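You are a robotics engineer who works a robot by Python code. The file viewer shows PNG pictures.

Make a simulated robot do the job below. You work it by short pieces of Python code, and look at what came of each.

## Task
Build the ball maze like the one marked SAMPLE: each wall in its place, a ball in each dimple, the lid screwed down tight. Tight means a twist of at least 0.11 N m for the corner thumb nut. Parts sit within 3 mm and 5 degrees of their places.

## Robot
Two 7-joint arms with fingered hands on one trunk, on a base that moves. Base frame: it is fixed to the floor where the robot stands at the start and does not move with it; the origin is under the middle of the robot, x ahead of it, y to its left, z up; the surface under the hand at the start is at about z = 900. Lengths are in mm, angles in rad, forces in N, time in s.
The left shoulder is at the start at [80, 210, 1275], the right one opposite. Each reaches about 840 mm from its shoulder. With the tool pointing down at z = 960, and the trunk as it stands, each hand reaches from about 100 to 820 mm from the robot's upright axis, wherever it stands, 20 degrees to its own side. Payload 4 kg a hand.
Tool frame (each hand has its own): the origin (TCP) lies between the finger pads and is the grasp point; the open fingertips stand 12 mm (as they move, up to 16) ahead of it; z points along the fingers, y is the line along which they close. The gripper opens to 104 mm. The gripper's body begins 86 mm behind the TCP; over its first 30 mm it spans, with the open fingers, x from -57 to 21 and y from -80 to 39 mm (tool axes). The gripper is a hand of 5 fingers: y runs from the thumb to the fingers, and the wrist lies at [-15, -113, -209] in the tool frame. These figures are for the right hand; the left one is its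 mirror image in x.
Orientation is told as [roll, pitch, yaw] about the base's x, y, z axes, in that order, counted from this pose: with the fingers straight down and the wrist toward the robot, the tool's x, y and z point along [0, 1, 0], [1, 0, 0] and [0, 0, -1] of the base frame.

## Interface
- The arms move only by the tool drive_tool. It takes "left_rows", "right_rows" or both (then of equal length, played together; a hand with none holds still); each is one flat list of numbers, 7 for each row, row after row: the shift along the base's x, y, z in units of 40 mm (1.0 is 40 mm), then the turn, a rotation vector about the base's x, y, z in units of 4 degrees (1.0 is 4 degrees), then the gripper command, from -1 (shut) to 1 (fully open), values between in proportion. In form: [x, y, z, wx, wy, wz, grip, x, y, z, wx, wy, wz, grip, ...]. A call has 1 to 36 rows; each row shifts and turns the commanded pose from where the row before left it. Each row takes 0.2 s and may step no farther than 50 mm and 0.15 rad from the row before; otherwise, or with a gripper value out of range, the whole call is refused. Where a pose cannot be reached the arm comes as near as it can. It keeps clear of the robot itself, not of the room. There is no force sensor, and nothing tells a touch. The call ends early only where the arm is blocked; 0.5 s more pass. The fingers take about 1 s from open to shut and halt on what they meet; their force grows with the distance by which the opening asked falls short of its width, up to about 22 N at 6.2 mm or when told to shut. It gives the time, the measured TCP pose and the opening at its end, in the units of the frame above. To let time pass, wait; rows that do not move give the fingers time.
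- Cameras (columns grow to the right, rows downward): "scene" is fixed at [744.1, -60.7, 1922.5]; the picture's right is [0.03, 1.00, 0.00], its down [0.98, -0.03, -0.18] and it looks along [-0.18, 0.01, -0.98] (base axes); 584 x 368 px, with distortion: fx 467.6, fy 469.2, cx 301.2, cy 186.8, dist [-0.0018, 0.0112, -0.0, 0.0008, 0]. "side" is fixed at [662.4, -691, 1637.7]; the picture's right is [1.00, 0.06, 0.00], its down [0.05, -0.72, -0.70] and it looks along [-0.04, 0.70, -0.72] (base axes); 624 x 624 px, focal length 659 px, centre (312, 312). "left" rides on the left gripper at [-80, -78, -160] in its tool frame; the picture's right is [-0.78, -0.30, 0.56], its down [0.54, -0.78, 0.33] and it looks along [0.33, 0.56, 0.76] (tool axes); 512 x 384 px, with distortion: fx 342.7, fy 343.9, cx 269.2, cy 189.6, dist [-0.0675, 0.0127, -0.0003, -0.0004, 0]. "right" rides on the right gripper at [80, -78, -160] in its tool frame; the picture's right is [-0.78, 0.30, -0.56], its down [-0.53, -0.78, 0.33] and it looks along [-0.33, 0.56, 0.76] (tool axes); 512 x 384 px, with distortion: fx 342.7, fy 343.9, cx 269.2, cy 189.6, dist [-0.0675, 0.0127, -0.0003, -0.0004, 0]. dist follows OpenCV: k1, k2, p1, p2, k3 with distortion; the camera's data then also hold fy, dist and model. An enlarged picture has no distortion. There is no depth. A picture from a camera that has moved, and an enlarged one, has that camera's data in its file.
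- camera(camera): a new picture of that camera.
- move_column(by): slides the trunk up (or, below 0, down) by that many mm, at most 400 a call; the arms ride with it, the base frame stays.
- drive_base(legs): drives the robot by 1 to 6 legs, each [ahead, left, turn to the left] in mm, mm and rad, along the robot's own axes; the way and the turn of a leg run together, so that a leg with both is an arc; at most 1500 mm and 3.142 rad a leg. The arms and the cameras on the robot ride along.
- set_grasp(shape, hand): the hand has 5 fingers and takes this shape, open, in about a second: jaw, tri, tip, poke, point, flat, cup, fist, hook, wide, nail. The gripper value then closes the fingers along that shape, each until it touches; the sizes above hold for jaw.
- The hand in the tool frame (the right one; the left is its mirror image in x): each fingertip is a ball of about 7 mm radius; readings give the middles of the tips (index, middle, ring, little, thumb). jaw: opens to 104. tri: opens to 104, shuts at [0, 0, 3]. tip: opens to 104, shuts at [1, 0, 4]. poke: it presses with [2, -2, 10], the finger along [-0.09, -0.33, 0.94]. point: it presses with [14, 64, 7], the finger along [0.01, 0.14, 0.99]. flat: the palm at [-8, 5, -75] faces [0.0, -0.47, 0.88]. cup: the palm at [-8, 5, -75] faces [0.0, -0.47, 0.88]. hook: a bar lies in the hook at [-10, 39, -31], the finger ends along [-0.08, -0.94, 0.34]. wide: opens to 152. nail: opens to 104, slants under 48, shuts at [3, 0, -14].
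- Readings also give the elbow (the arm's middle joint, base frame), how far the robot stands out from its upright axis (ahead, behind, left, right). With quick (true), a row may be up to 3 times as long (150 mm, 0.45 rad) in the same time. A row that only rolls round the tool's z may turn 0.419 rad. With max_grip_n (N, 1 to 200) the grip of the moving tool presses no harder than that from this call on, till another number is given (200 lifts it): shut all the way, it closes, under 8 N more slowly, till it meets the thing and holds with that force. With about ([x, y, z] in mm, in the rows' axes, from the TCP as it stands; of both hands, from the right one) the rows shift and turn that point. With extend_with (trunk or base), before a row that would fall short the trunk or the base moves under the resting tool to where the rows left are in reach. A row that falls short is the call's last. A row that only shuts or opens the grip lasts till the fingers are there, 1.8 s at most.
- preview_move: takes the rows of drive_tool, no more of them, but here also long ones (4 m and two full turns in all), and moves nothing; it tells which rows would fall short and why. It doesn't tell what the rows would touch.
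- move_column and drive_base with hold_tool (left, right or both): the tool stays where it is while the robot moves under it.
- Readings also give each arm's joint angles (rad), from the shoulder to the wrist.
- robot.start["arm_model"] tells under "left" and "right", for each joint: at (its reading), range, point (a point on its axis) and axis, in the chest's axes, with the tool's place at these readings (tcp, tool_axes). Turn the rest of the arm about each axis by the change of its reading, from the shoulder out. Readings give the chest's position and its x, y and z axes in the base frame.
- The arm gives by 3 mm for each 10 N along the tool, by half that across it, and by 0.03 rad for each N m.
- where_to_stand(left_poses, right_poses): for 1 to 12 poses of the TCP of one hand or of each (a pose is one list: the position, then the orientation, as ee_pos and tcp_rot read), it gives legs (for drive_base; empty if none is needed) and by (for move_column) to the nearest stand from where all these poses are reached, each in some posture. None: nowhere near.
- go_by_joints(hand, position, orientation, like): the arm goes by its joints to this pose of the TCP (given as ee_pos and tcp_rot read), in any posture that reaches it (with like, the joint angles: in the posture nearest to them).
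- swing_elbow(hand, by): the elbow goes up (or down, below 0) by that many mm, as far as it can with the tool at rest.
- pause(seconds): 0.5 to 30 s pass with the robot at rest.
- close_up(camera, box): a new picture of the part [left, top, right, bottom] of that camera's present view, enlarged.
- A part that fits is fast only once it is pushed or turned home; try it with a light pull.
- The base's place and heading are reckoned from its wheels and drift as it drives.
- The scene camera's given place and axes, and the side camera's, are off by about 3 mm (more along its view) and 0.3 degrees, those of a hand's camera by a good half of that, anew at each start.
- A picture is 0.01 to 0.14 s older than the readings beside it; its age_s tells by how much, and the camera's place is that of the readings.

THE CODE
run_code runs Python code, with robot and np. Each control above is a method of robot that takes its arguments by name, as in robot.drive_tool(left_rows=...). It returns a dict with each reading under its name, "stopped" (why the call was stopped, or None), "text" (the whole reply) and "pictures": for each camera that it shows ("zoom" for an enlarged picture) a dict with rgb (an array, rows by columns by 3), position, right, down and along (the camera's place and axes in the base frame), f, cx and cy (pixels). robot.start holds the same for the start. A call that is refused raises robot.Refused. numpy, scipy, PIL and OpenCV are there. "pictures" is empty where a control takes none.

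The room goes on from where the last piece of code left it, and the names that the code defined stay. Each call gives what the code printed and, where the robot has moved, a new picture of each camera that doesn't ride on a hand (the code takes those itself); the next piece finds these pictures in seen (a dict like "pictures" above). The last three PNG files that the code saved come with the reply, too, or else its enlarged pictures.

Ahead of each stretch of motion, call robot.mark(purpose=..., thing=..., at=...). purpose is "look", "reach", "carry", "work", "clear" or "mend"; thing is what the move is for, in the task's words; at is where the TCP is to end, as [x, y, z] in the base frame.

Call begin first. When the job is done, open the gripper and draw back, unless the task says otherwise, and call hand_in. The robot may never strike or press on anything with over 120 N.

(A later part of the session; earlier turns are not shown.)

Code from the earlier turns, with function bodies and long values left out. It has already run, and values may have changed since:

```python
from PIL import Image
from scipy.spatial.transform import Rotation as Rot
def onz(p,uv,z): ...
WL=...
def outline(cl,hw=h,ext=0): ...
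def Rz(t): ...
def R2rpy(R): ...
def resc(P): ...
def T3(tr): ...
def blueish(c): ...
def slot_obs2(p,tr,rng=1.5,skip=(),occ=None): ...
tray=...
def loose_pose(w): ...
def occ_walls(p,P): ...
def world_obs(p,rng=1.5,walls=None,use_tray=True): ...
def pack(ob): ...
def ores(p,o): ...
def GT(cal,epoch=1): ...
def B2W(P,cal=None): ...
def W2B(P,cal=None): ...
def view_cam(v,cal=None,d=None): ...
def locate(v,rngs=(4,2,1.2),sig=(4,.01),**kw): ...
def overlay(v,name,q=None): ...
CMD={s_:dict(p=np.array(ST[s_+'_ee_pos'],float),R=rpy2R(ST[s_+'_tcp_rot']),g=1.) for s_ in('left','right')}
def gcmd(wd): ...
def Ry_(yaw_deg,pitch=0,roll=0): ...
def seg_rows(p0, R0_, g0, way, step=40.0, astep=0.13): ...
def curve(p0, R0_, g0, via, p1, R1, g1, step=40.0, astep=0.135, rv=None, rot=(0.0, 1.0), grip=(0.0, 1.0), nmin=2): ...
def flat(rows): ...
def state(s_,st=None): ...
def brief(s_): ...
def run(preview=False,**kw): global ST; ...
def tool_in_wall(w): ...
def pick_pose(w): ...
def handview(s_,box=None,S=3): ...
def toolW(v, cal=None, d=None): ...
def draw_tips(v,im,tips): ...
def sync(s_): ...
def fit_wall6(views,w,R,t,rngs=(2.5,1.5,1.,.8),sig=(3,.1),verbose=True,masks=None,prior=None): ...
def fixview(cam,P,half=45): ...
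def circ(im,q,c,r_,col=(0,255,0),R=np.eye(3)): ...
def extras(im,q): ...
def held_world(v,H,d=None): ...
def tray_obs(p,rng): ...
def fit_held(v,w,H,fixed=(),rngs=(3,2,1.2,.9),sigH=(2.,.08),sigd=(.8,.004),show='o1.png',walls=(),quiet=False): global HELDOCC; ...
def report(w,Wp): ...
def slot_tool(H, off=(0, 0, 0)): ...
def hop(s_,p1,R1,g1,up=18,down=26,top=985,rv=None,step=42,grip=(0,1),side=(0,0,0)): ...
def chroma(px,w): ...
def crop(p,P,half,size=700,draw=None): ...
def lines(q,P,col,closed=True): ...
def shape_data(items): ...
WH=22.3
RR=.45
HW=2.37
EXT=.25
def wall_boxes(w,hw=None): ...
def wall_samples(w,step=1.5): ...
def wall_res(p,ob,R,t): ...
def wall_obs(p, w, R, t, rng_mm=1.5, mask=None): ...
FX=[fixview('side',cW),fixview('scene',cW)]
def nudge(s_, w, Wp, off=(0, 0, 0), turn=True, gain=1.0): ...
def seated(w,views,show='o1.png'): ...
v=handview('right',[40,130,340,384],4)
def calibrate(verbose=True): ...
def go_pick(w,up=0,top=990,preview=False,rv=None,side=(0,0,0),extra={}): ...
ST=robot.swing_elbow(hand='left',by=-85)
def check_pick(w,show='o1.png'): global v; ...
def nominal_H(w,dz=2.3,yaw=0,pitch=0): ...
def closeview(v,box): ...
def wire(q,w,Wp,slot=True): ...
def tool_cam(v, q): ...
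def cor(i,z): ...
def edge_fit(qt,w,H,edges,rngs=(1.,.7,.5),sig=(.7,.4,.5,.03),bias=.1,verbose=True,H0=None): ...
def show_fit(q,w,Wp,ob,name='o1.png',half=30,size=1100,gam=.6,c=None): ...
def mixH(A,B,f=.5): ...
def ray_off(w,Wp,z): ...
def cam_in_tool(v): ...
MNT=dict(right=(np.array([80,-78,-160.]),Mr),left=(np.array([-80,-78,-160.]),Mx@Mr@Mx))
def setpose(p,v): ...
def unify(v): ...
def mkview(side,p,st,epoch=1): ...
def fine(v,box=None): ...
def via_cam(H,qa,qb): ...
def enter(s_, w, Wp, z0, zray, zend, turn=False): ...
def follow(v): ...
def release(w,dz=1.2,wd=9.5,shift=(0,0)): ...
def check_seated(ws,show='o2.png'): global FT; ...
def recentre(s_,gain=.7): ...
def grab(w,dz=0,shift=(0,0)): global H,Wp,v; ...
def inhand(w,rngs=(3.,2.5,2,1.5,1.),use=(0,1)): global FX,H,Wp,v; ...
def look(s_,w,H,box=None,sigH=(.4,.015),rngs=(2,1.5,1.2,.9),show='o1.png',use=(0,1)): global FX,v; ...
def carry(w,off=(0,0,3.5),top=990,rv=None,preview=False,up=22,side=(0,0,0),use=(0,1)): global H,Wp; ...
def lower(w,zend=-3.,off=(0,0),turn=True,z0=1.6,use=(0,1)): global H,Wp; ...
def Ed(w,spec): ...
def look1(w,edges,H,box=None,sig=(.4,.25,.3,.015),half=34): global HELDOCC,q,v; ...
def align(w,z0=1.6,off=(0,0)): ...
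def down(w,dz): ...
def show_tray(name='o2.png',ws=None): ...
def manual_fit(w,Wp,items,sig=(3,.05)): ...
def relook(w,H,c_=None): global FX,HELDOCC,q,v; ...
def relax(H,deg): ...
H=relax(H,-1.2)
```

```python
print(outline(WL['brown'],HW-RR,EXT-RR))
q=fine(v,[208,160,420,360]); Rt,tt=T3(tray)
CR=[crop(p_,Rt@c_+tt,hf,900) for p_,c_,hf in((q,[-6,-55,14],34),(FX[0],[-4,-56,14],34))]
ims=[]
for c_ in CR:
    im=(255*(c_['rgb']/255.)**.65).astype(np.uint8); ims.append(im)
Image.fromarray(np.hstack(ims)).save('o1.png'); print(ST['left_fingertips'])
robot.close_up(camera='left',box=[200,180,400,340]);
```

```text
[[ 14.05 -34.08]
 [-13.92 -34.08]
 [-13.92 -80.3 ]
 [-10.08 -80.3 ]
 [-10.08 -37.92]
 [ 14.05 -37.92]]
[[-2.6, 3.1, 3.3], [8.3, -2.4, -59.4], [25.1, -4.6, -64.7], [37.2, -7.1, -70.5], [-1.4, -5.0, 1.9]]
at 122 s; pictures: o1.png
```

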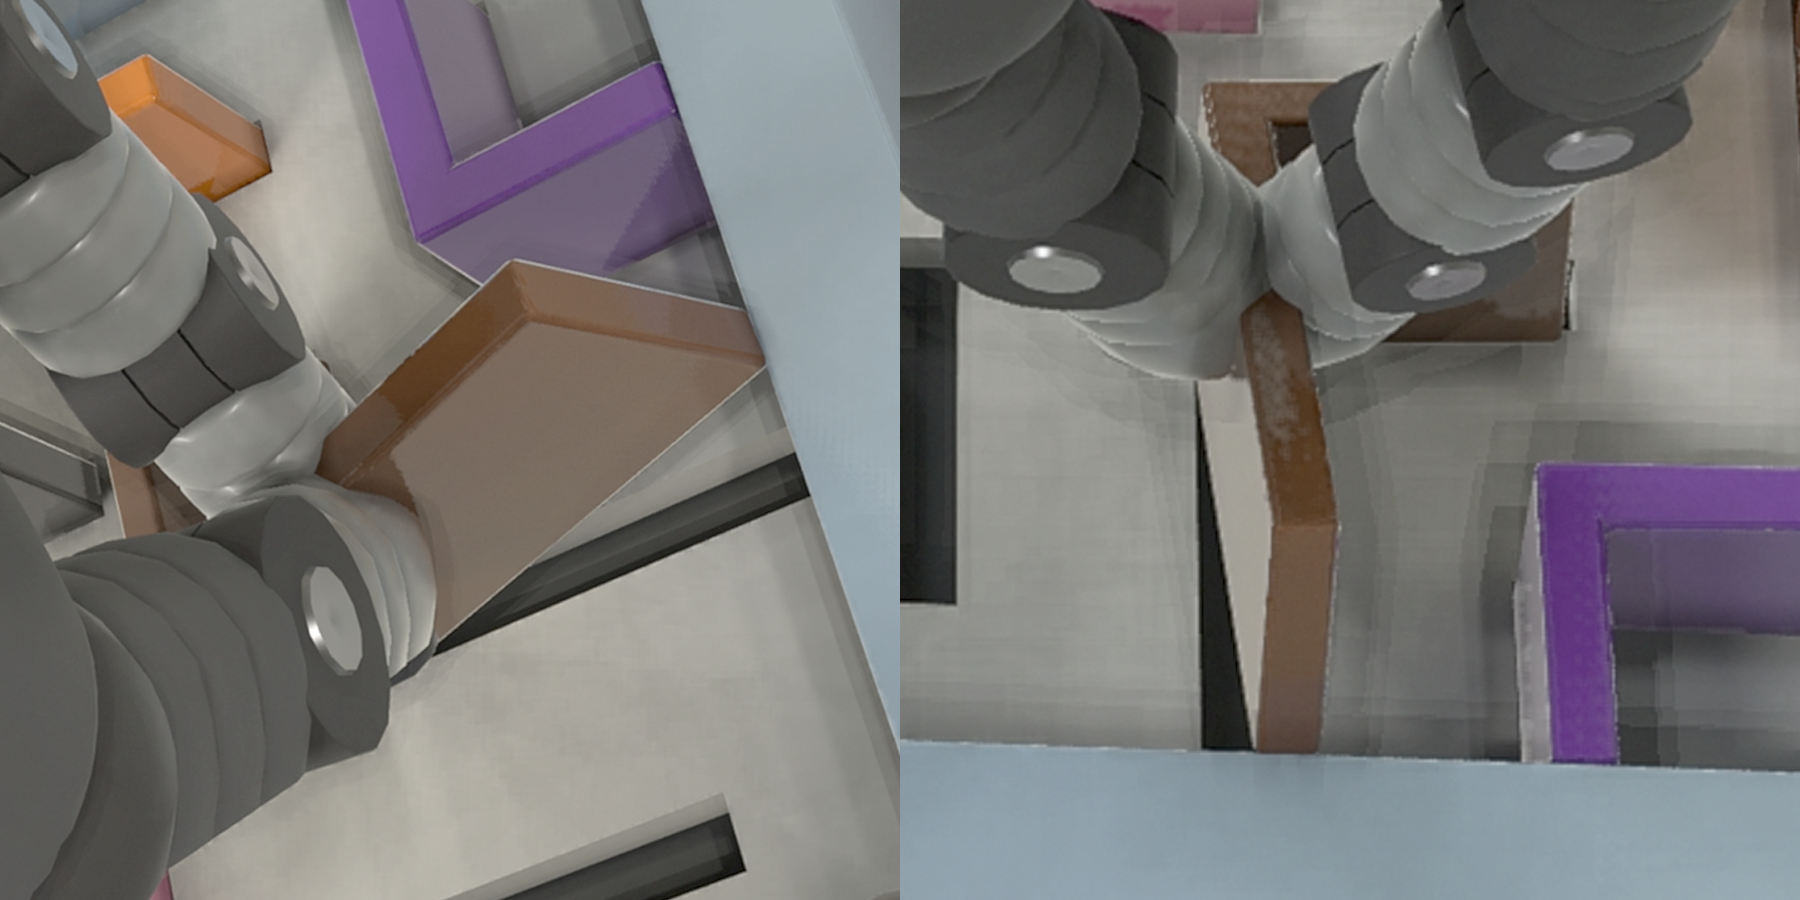

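```python
Rd=Rt@Rot.from_euler('xz',[-15,4],degrees=True).as_matrix(); c_=np.array([-12,-36,0.]); W0=(Rd,Rt@(c_+[0,0,-1])+tt-Rd@c_)
items=[(CR[0],('t',3,4),[(508,262),(345,415)],.15),(CR[0],('v',3,0),[(525,260),(748,311)],.15),(CR[0],('b',1,2),[(762,370),(442,638)],.15),(CR[0],('t',0,1),[(106,458),(120,535)],.15),
 (CR[1],('t',0,1),[(305,81),(445,80)],.15),(CR[1],('t',3,4),[(404,320),(437,515)],.15),(CR[1],('v',3,0),[(439,535),(421,750)],.15),(CR[1],('b',1,2),[(300,395),(353,745)],.15),(CR[1],('v',5,0),[(672,210),(662,330)],.3)]
Wn=manual_fit('brown',W0,items,sig=(5,.3)); Wn=manual_fit('brown',Wn,items,sig=(5,.3)); report('brown',Wn)
R_,t_=toolW(v); Hn=(R_.T@Wn[0],R_.T@(Wn[1]-t_)); print('TCP in wall',-Hn[0].T@Hn[1],np.degrees(Rot.from_matrix(Hn[0]@tool_in_wall('brown')[0]).as_rotvec()))
o=outline(WL['brown'],HW,EXT); 
for z in(0,WH): print(((np.c_[o,np.full(len(o),z)]@Wn[0].T+Wn[1]-tt)@Rt).round(1).tolist())
tp=ST['left_fingertips']; print('tips in wall',[(Hn[0].T@(np.array(tp[i])-Hn[1])).round(1) for i in(0,4)])
ims=[]
for c_ in CR:
    q2=dict(c_); q2['rgb']=(255*(q2['rgb']/255.)**.65).astype(np.uint8); wire(q2,'brown',Wn); ims.append(q2['rgb'])
Image.fromarray(np.hstack(ims)).save('o1.png')
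```

```text
res [ 0.6  0.1  0.4 -0.2  0.4  2.  -0.2  1.3 -0.2 -0.1  0.  -0.3 -0.3  0.8 -1.   0.4 -0.2  0.4] sd [0.11 0.15 0.24 0.36 0.29 0.22]
res [ 0.6  0.1  0.4 -0.2  0.4  1.9 -0.3  1.2 -0.1 -0.1  0.  -0.3 -0.3  0.8 -1.   0.4 -0.3  0.4] sd [0.11 0.15 0.24 0.36 0.28 0.22]
brown against slot: turn [-20.86   1.97   4.33] foot offsets [[-1.16, -2.12, -0.05], [-1.07, -3.89, 1.19], [2.5, -0.85, 16.96]]
TCP in wall [-11.83 -50.29  21.06] [  5.63 -19.49   1.12]
[[13.2, -35.9, -0.9], [-15.6, -37.8, 0.5], [-11.8, -81.7, 17.2], [-7.1, -81.4, 16.9], [-10.5, -41.9, 1.9], [13.5, -40.3, 0.8]]
[[13.6, -27.9, 19.9], [-15.2, -29.9, 21.3], [-11.4, -73.8, 38.0], [-6.7, -73.5, 37.8], [-10.1, -34.0, 22.7], [14.0, -32.3, 21.6]]
tips in wall [array([ -8.3, -51.6,  17.4]), array([-16.6, -51. ,  18.3])]
at 122 s; pictures: o1.png
```

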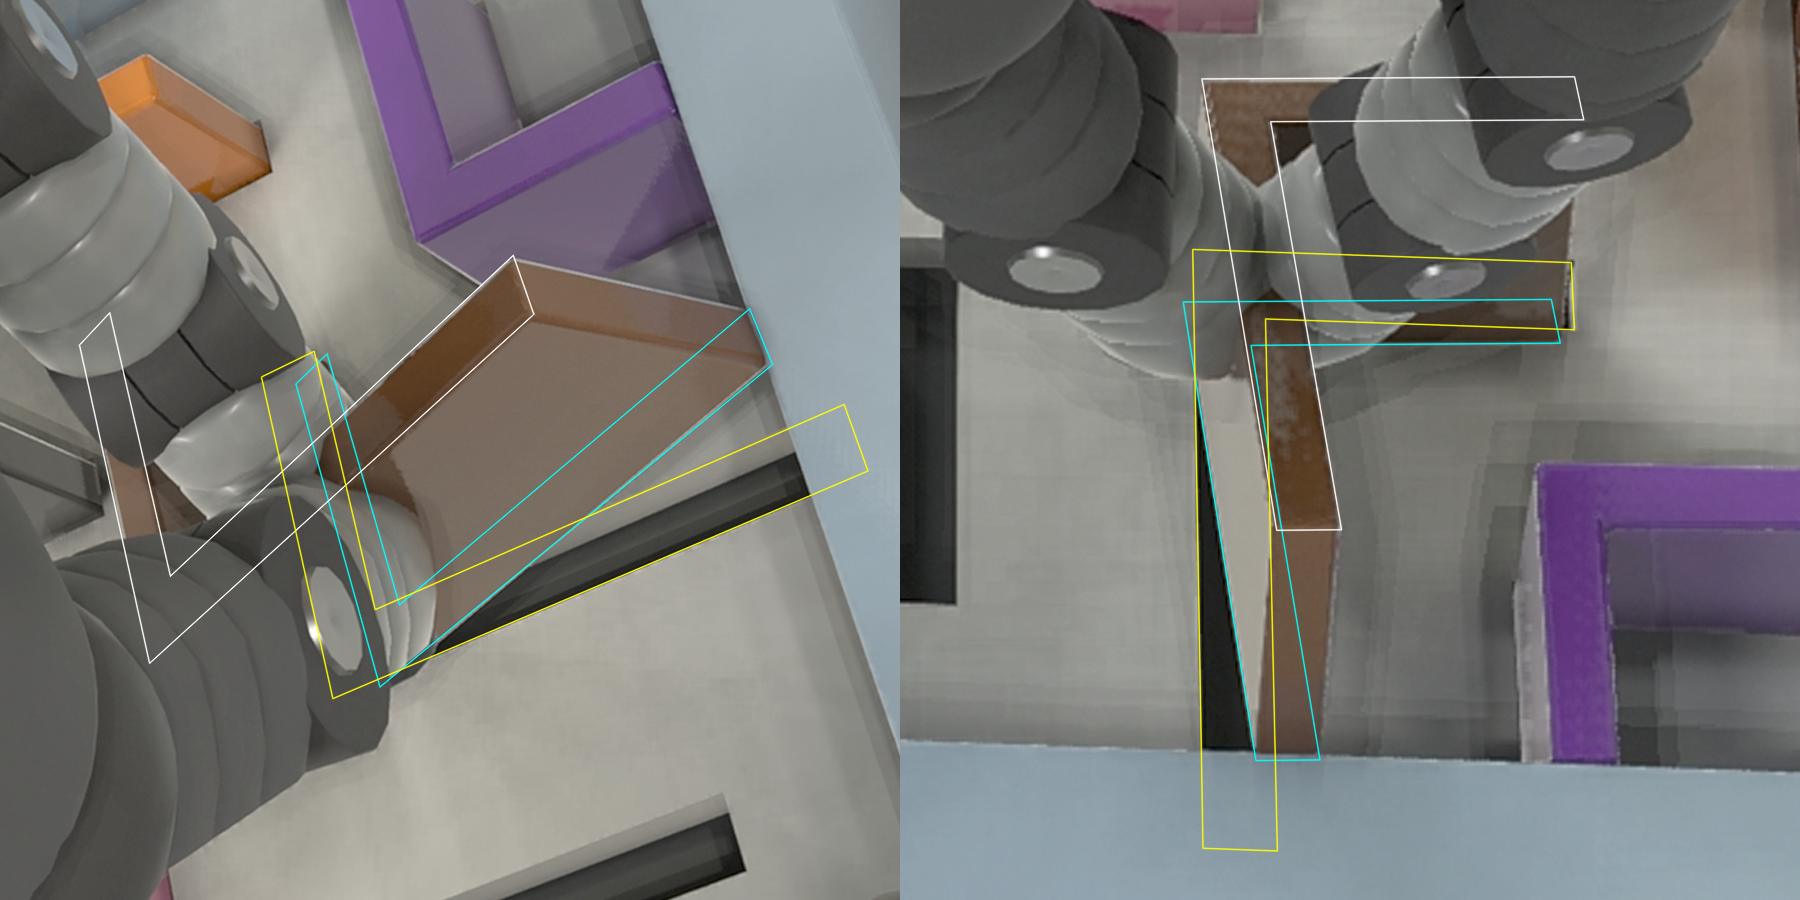

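```python
H,Wp=Hn,Wn
p1,R1=nudge('left','brown',Wp,(0,1.6,4.)); c=CMD['left']; print(c['p'],p1,np.degrees(R2rpy(R1)))
rv=Rot.from_matrix(R1@c['R'].T).as_rotvec(); way=[]
for f,lift in((.08,1.),(.3,1.2),(.55,1.),(.8,.5),(1,0)):
    way.append((c['p']+(p1-c['p'])*f+[0,1.2*lift,lift*1.2],Rot.from_rotvec(rv*f).as_matrix()@c['R'],-1,1))
for w_ in way:
    Rw_=w_[1]@c['R'].T@toolW(v)[0]; t_=toolW(v)[1]+w_[0]-c['p']; print(((np.c_[o,0*o[:,0]][[0,1,2]]@H[0].T+H[1])@Rw_.T+t_-tt)@Rt)
way+=[(p1,R1,-1,2)]
run(left=way+[(p1-[0,1.6,8],R1,-1,1)],preview=True)
```

```text
[ 699.87 -339.78  939.28] [ 699.45 -342.8   938.42] [19.68 -5.45  1.63]
[[ 13.28 -34.31   0.59]
 [-15.51 -36.12   1.82]
 [-12.05 -80.51  17.25]]
[[ 13.56 -33.07   1.73]
 [-15.26 -34.49   2.62]
 [-12.66 -80.02  14.46]]
[[ 13.89 -32.29   2.67]
 [-14.96 -33.23   3.2 ]
 [-13.31 -79.69  10.88]]
[[ 14.22 -32.02   3.42]
 [-14.64 -32.44   3.63]
 [-13.93 -79.43   7.06]]
[[ 14.5  -32.04   3.99]
 [-14.37 -32.03   4.  ]
 [-14.38 -79.15   4.  ]]
8 rows: every row is in reach
left fingertips at the last pose, as now bent (base frame): [[702.0, -345.0, 927.0], [691.0, -356.0, 989.0], [687.0, -343.0, 999.0], [684.0, -333.0, 1008.0], [694.0, -346.0, 928.0]]
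at 122 s; pictures: scene, side
```

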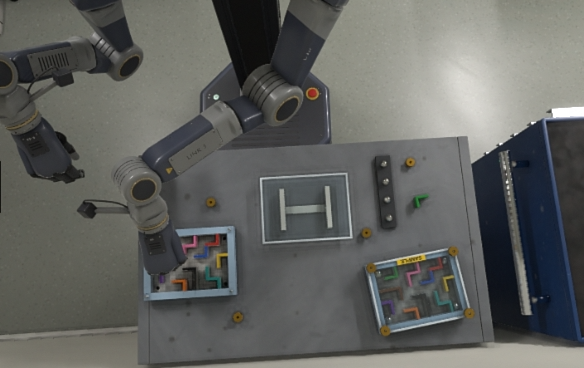

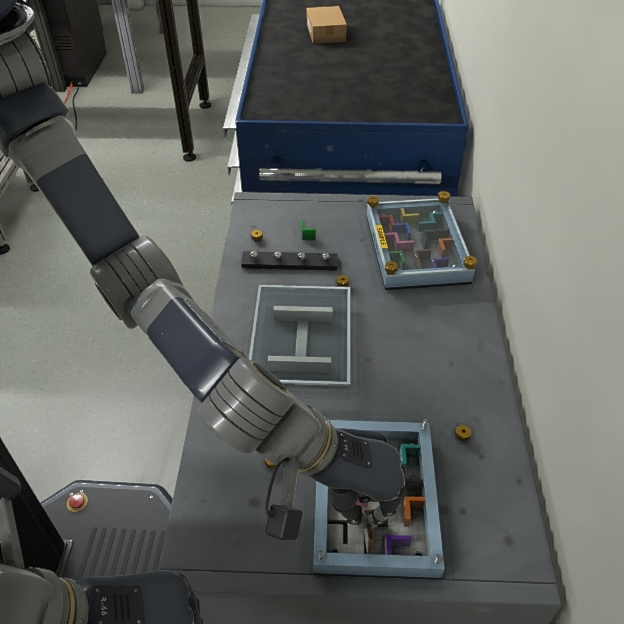

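```python
camL=p1+R1@MNT['left'][0]; print('left camera',camL)
print('right hand front',[onz(seen['scene'],uv,z).round() for uv,z in(((45,180),1090),((62,176),1090),((78,181),1040),((84,175),1010))])
p_r,R_r=state('right'); box=np.array([[x,y,z] for x in(-58,24) for y in(-68,50) for z in(-129,10)])@R_r.T+p_r; cl_=np.clip(R_r.T@(camL-p_r),[-58,-68,-129],[24,50,10]); print('gap to its box',np.linalg.norm(R_r.T@(camL-p_r)-cl_))
if np.linalg.norm(R_r.T@(camL-p_r)-cl_)>40:
    robot.mark(purpose='mend',thing='brown wall',at=p1.round(1).tolist()); v['used']=True
    run(left=way); Wp=relook('brown',H)
```

```text
left camera [ 613.76 -474.52 1054.16]
right hand front [array([ 563., -520., 1090.]), array([ 557., -490., 1090.]), array([ 556., -484., 1040.]), array([ 538., -487., 1010.])]
gap to its box 57.76401861551578
left t 123.7 pos [ 698.7 -342.7  938. ] rot [19.37 -5.44  1.66] err [-0.75  0.1  -0.42] [-0.32  0.    0.  ] w 0.9 tips [-2.6, 3.1, 3.3] [-0.1, -5.7, 1.5] elbow [408.4, -145.3, 1116.6] q [-0.82  1.08 -0.37  0.5  -0.48 -1.43  0.99] chest [151.5, -174.5, 1273.8]  
left d [0.07 0.48 0.39] [0.1  0.07 0.01] sd 0.06 {'tray': 72} out 0
brown against slot: turn [-0.06  0.37  0.01] foot offsets [[-0.24, 0.98, 3.9], [-0.24, 0.98, 4.07], [-0.23, 0.98, 4.11]]
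true minus command [-0.22 -0.51 -0.25] [-0.2   0.15  0.02]
at 124 s; pictures: scene, side, o1.png
```

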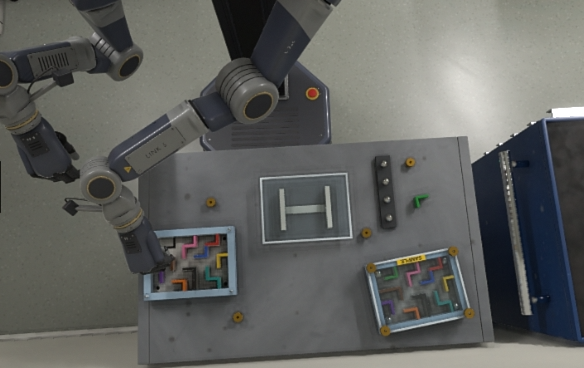

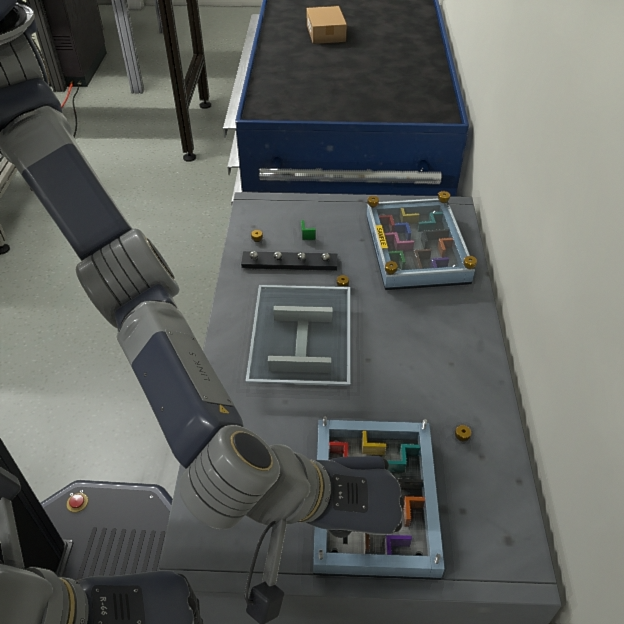

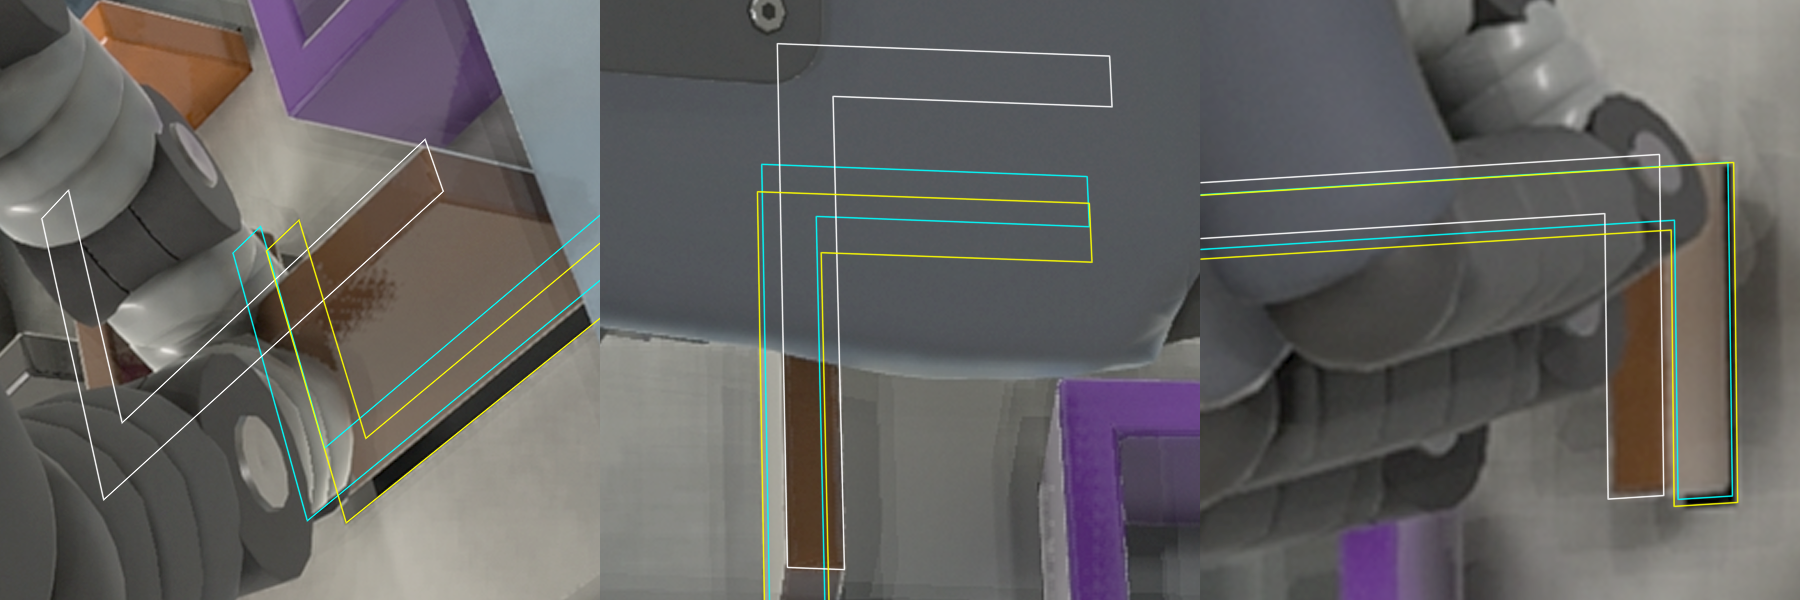

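```python
q=fine(v,[208,160,420,360]); FX=[fixview('side',Rt@[-10,-66,10]+tt),fixview('scene',Rt@[0,-42,10]+tt)]
CR=[crop(p_,Rt@c_+tt,hf,800) for p_,c_,hf in((q,[-8,-57,14],28),(FX[0],[-12,-72,14],16),(FX[1],[2,-38,12],18))]
Image.fromarray(np.hstack([(255*(c_['rgb']/255.)**.65).astype(np.uint8) for c_ in CR])).save('o1.png')
```

```text
at 124 s; pictures: none, as the robot has not moved
```

View /workdir/runs/start0/o1.png

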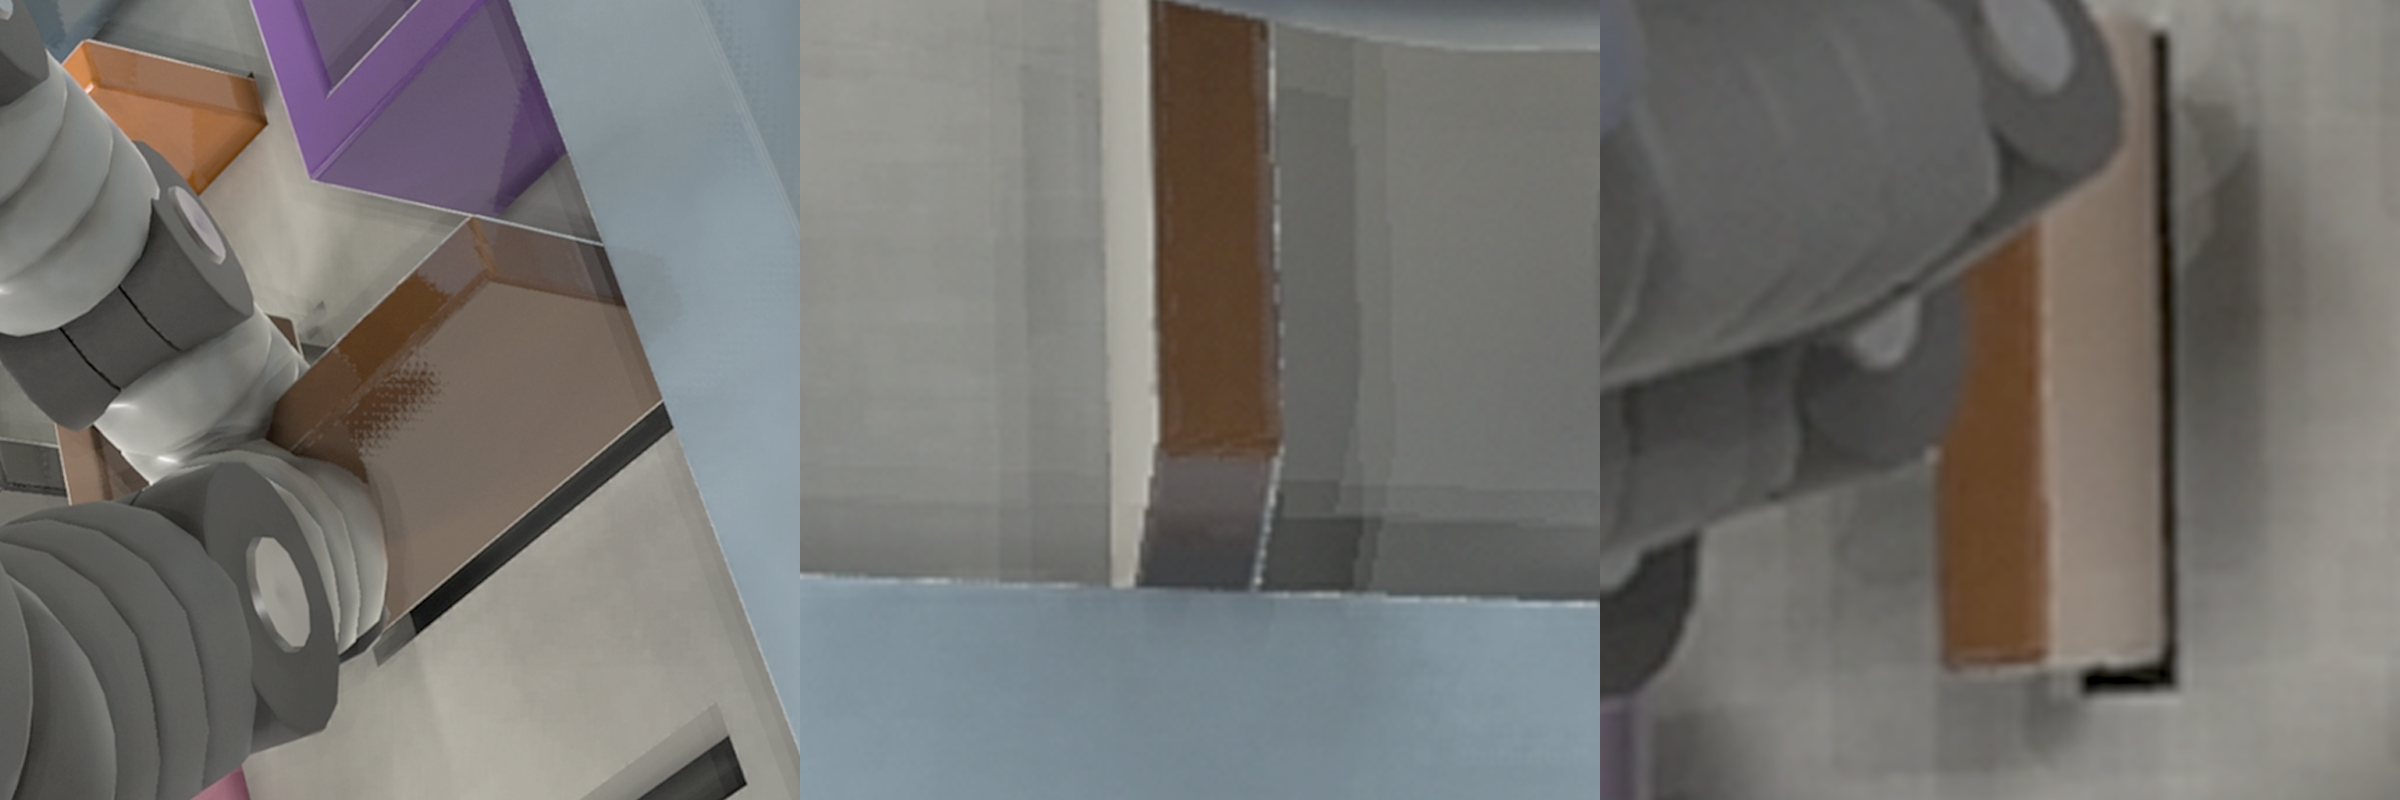

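```python
items=[(CR[0],('t',3,4),[(468,217),(310,365)],.12),(CR[0],('v',3,0),[(478,215),(603,244)],.12),(CR[0],('b',1,2),[(663,402),(392,627)],.12),(CR[0],('t',0,1),[(56,430),(68,503)],.12),
 (CR[1],('t',3,4),[(475,40),(484,440)],.15),(CR[1],('v',3,0),[(482,465),(462,585)],.15),(CR[1],('b',1,2),[(301,30),(311,580)],.15),(CR[1],('t',2,3),[(380,457),(465,459)],.4,np.array([0,1.])),
 (CR[2],('b',0,1),[(552,50),(562,630)],.15),(CR[2],('t',4,5),[(334,470),(342,660)],.15),(CR[2],('t',0,5),[(350,672),(445,668)],.2),(CR[2],('v',0,0),[(460,667),(555,658)],.25)]
Wn=manual_fit('brown',Wp,items); report('brown',Wn)
R_,t_=toolW(v); Hn=(R_.T@Wn[0],R_.T@(Wn[1]-t_)); print('TCP in wall',-Hn[0].T@Hn[1],np.degrees(Rot.from_matrix(Hn[0]@tool_in_wall('brown')[0]).as_rotvec()))
ims=[]
for c_ in CR:
    q2=dict(c_); q2['rgb']=(255*(q2['rgb']/255.)**.65).astype(np.uint8); wire(q2,'brown',Wn); ims.append(q2['rgb'])
Image.fromarray(np.hstack(ims)).resize((1800,600)).save('o1.png')
p0,R=nudge('left','brown',Wn,(0,0,1.2)); run(left=[(p0,R,-1,1),(p0-[0,0,5],R,-1,1)],preview=True)
```

```text
res [-0.6  0.5 -3.2 -2.8  2.2  1.1 -0.3  1.3  1.4  0.9  1.   2.4 -0.9 -0.4 -0.  -0.2 -1.4 -2.3  0.8 -0.4 -0.6 -0.1 -0.   0. ] sd [0.08 0.11 0.12 0.37 0.39 0.19]
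brown against slot: turn [-0.76  1.9   0.15] foot offsets [[-0.9, 0.73, 2.6], [-0.89, 0.67, 3.47], [-0.76, 0.68, 4.06]]
TCP in wall [-11.79 -50.26  21.5 ] [  7.18 -20.17   1.21]
2 rows: every row is in reach
left fingertips at the last pose, as now bent (base frame): [[702.0, -344.0, 928.0], [689.0, -356.0, 989.0], [685.0, -343.0, 1000.0], [682.0, -333.0, 1008.0], [694.0, -344.0, 928.0]]
at 124 s; pictures: scene, side, o1.png
```

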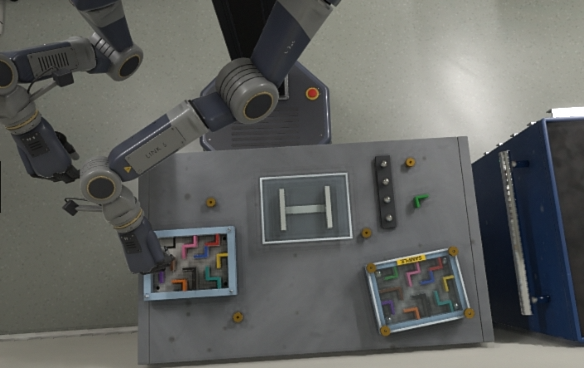

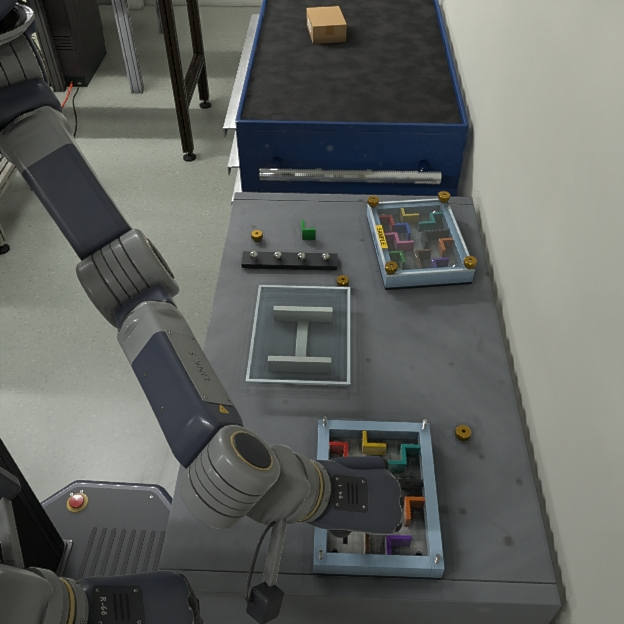

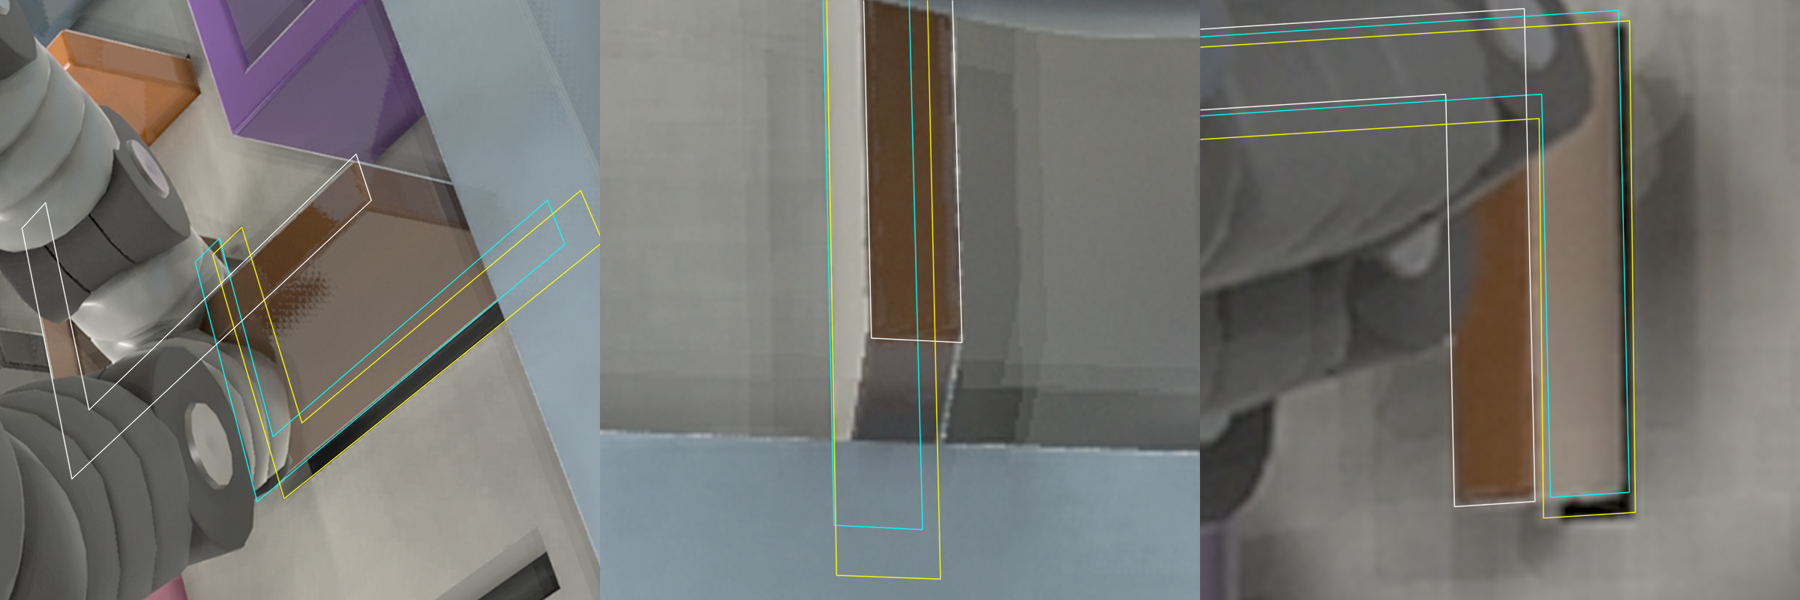

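```python
H,Wp=Hn,Wn; p0,R=nudge('left','brown',Wp,(-.05,.1,1.2)); p2=p0-[0,0,4.2]; v['used']=True
robot.mark(purpose='carry',thing='brown wall',at=p2.round(1).tolist())
run(left=[(p0,R,-1,1),(p0,R,-1,2),(p2,R,-1,3),(p2,R,-1,2)])
Wp=relook('brown',H)
```

```text
left t 125.4 pos [ 699.  -343.5  933.7] rot [20.28 -7.62  1.32] err [-0.55  0.16  1.92] [-0.16 -0.27 -0.1 ] w 1.1 tips [-2.6, 3.1, 3.3] [0.5, -5.4, 1.7] elbow [404.0, -146.9, 1115.7] q [-0.84  1.07 -0.39  0.48 -0.51 -1.42  1.03] chest [150.7, -174.3, 1275.2]  
left d [-0.14 -0.15 -0.26] [ 0.12  0.01 -0.02] sd 0.05 {'tray': 45} out 0
brown against slot: turn [ 0.13 -0.37 -0.11] foot offsets [[-0.07, -0.32, -1.11], [-0.07, -0.27, -1.27], [-0.15, -0.27, -1.38]]
true minus command [-0.4  -0.93  1.45] [-0.06 -0.22 -0.1 ]
at 125 s; pictures: scene, side, o1.png
```

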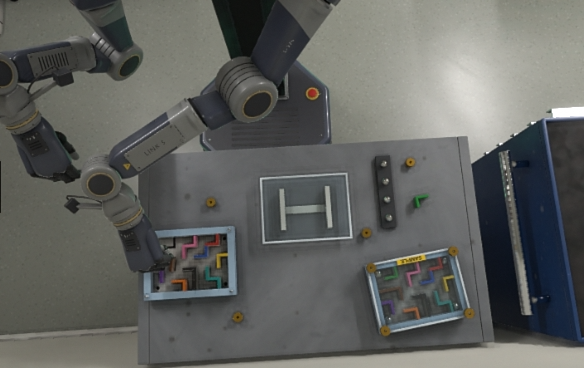

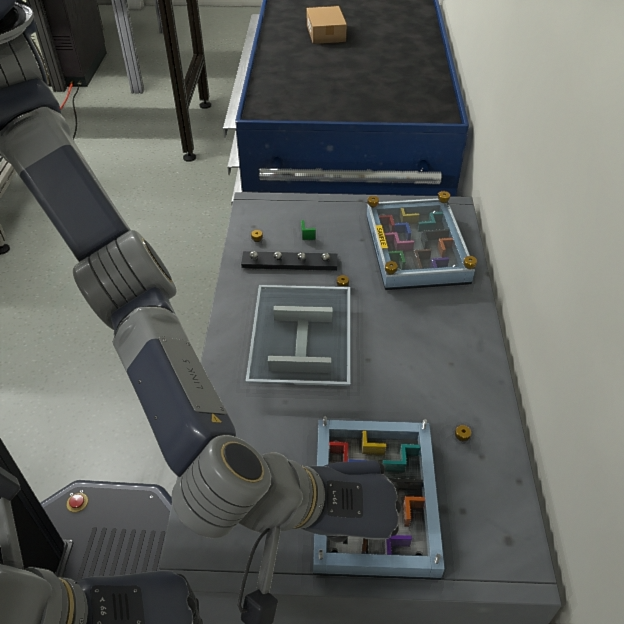

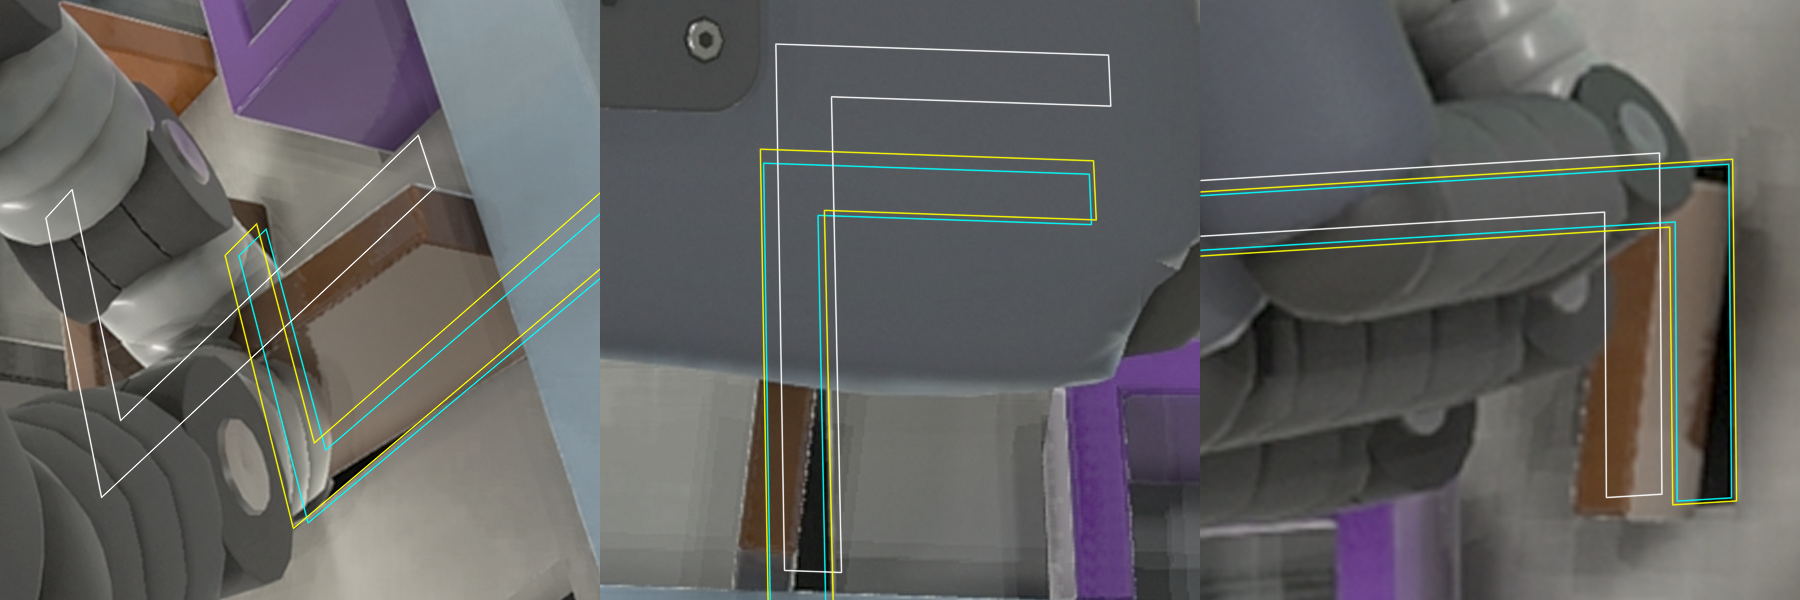

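```python
q=fine(v,[208,160,420,360]); FX=[fixview('side',Rt@[-10,-66,10]+tt),fixview('scene',Rt@[0,-42,10]+tt)]
CR=[crop(p_,Rt@c_+tt,hf,800) for p_,c_,hf in((q,[-8,-57,14],28),(FX[0],[-12,-72,14],16),(FX[1],[2,-38,12],18))]
Image.fromarray(np.hstack([(255*(c_['rgb']/255.)**.65).astype(np.uint8) for c_ in CR])).save('big.png'); print(ST['text'])
```

```text
time: 125.4
left_ee_pos: [699.0, -343.5, 933.7]
left_tcp_rot: [0.354, -0.133, 0.023]
left_grip_width: 1.1
left_shape: tip
left_fingertips: [[-2.6, 3.1, 3.3], [8.3, -2.4, -59.4], [25.1, -4.6, -64.7], [37.2, -7.1, -70.5], [0.5, -5.4, 1.7]]
left_joint angles: [-0.836, 1.072, -0.389, 0.478, -0.506, -1.417, 1.03]
left_elbow: [404.0, -146.9, 1115.7]
right_ee_pos: [509.5, -503.9, 1009.3]
right_tcp_rot: [0.001, -0.001, 0.349]
right_grip_width: 21.8
right_shape: tip
right_fingertips: [[0.4, 17.1, 3.9], [-9.6, -2.8, -46.4], [-25.3, -6.5, -56.1], [-35.5, -7.9, -61.9], [0.1, -17.9, 2.4]]
right_joint angles: [1.07, 0.291, -0.337, 2.142, 0.716, -1.955, -0.644]
right_elbow: [255.6, -447.1, 980.7]
left joints allow a turn about the tool's z of: [1.745, -0.175]
trunk travel left (down, up): [-650.0, 190.0]
robot x, y, heading: [148.4, -170.7, 0.0]
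stands out: [583.0, 270.0, 299.0, 434.0]
chest position: [150.7, -174.3, 1275.2]
chest axes: [[1.0, -0.0008, -0.0016], [0.0008, 1.0, 0.0014], [0.0016, -0.0014, 1.0]]
at 125 s; pictures: none, as the robot has not moved
```

View /workdir/runs/start0/big.png

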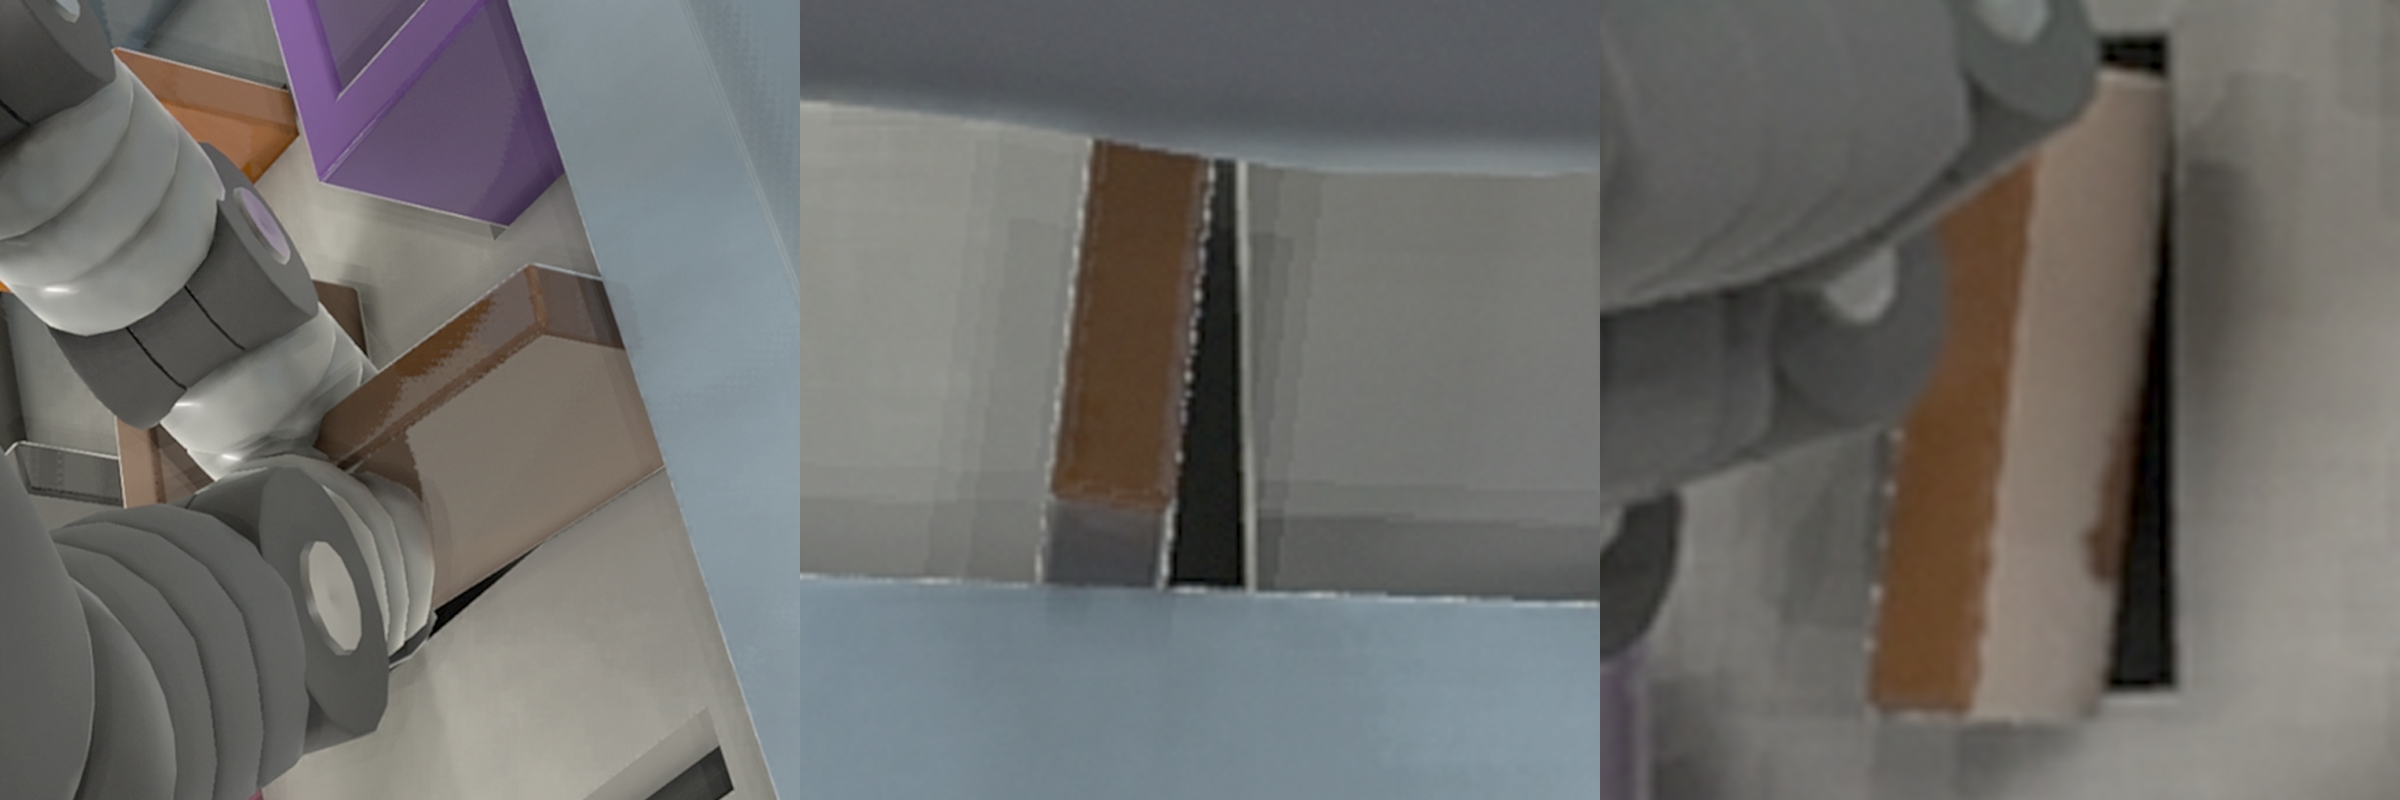

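```python
Rd=Rt@Rot.from_euler('z',-8,degrees=True).as_matrix(); c_=np.array([-12,-48,0.]); W0=(Rd,Rt@c_+tt-Rd@c_)
items=[(CR[0],('t',3,4),[(527,265),(380,372)],.12),(CR[0],('v',3,0),[(540,263),(600,279)],.12),(CR[0],('b',1,2),[(663,468),(440,605)],.12),(CR[0],('t',0,1),[(115,425),(124,500)],.12),
 (CR[1],('t',3,4),[(415,175),(378,500)],.15),(CR[1],('t',1,2),[(288,145),(247,495)],.15),(CR[1],('v',3,0),[(376,520),(368,585)],.15),(CR[1],('t',2,3),[(260,503),(360,513)],.4,np.array([0,1.])),
 (CR[2],('b',0,1),[(566,160),(505,680)],.2),(CR[2],('t',4,5),[(290,440),(268,690)],.15),(CR[2],('t',0,5),[(285,715),(370,718)],.2),(CR[2],('v',1,0),[(505,72),(560,78)],.25)]
Wn=manual_fit('brown',W0,items,sig=(5,.2)); Wn=manual_fit('brown',Wn,items,sig=(5,.2)); report('brown',Wn)
R_,t_=toolW(v); Hn=(R_.T@Wn[0],R_.T@(Wn[1]-t_)); print('TCP in wall',-Hn[0].T@Hn[1],np.degrees(Rot.from_matrix(Hn[0]@tool_in_wall('brown')[0]).as_rotvec()))
o=outline(WL['brown'],HW,EXT)
for z in(0,WH): print(((np.c_[o,np.full(len(o),z)]@Wn[0].T+Wn[1]-tt)@Rt).round(1).tolist())
ims=[]
for c_ in CR:
    q2=dict(c_); q2['rgb']=(255*(q2['rgb']/255.)**.65).astype(np.uint8); wire(q2,'brown',Wn); ims.append(q2['rgb'])
Image.fromarray(np.hstack(ims)).resize((1800,600)).save('o1.png'); robot.camera(camera='left'); 
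```

```text
res [ 0.2 -0.7 -0.2 -1.2  0.4  0.3  0.5 -0.1  1.1  1.3  1.4  1.2  1.4  1.6  0.1 -0.6 -0.5 -0.7  1.7 -0.6  0.5 -0.2 -0.3 -0.2] sd [0.08 0.09 0.12 0.28 0.41 0.17]
res [ 0.2 -0.7 -0.2 -1.2  0.4  0.3  0.5 -0.1  1.1  1.3  1.4  1.2  1.4  1.7  0.1 -0.6 -0.5 -0.7  1.7 -0.6  0.5 -0.2 -0.3 -0.2] sd [0.08 0.09 0.12 0.28 0.41 0.17]
brown against slot: turn [ 0.44  0.09 -7.43] foot offsets [[1.43, -2.93, 0.04], [1.65, 0.46, 0.1], [-4.1, 0.83, -0.24]]
TCP in wall [-11.76 -50.97  20.21] [  6.33 -20.32   8.54]
[[16.2, -36.6, 0.1], [-12.4, -32.9, 0.1], [-18.5, -79.6, -0.2], [-13.8, -80.2, -0.2], [-8.3, -38.2, 0.1], [15.6, -41.3, 0.0]]
[[16.3, -36.8, 22.4], [-12.4, -33.1, 22.4], [-18.5, -79.8, 22.1], [-13.8, -80.4, 22.1], [-8.3, -38.4, 22.4], [15.6, -41.5, 22.3]]
at 125 s; pictures: o1.png
```

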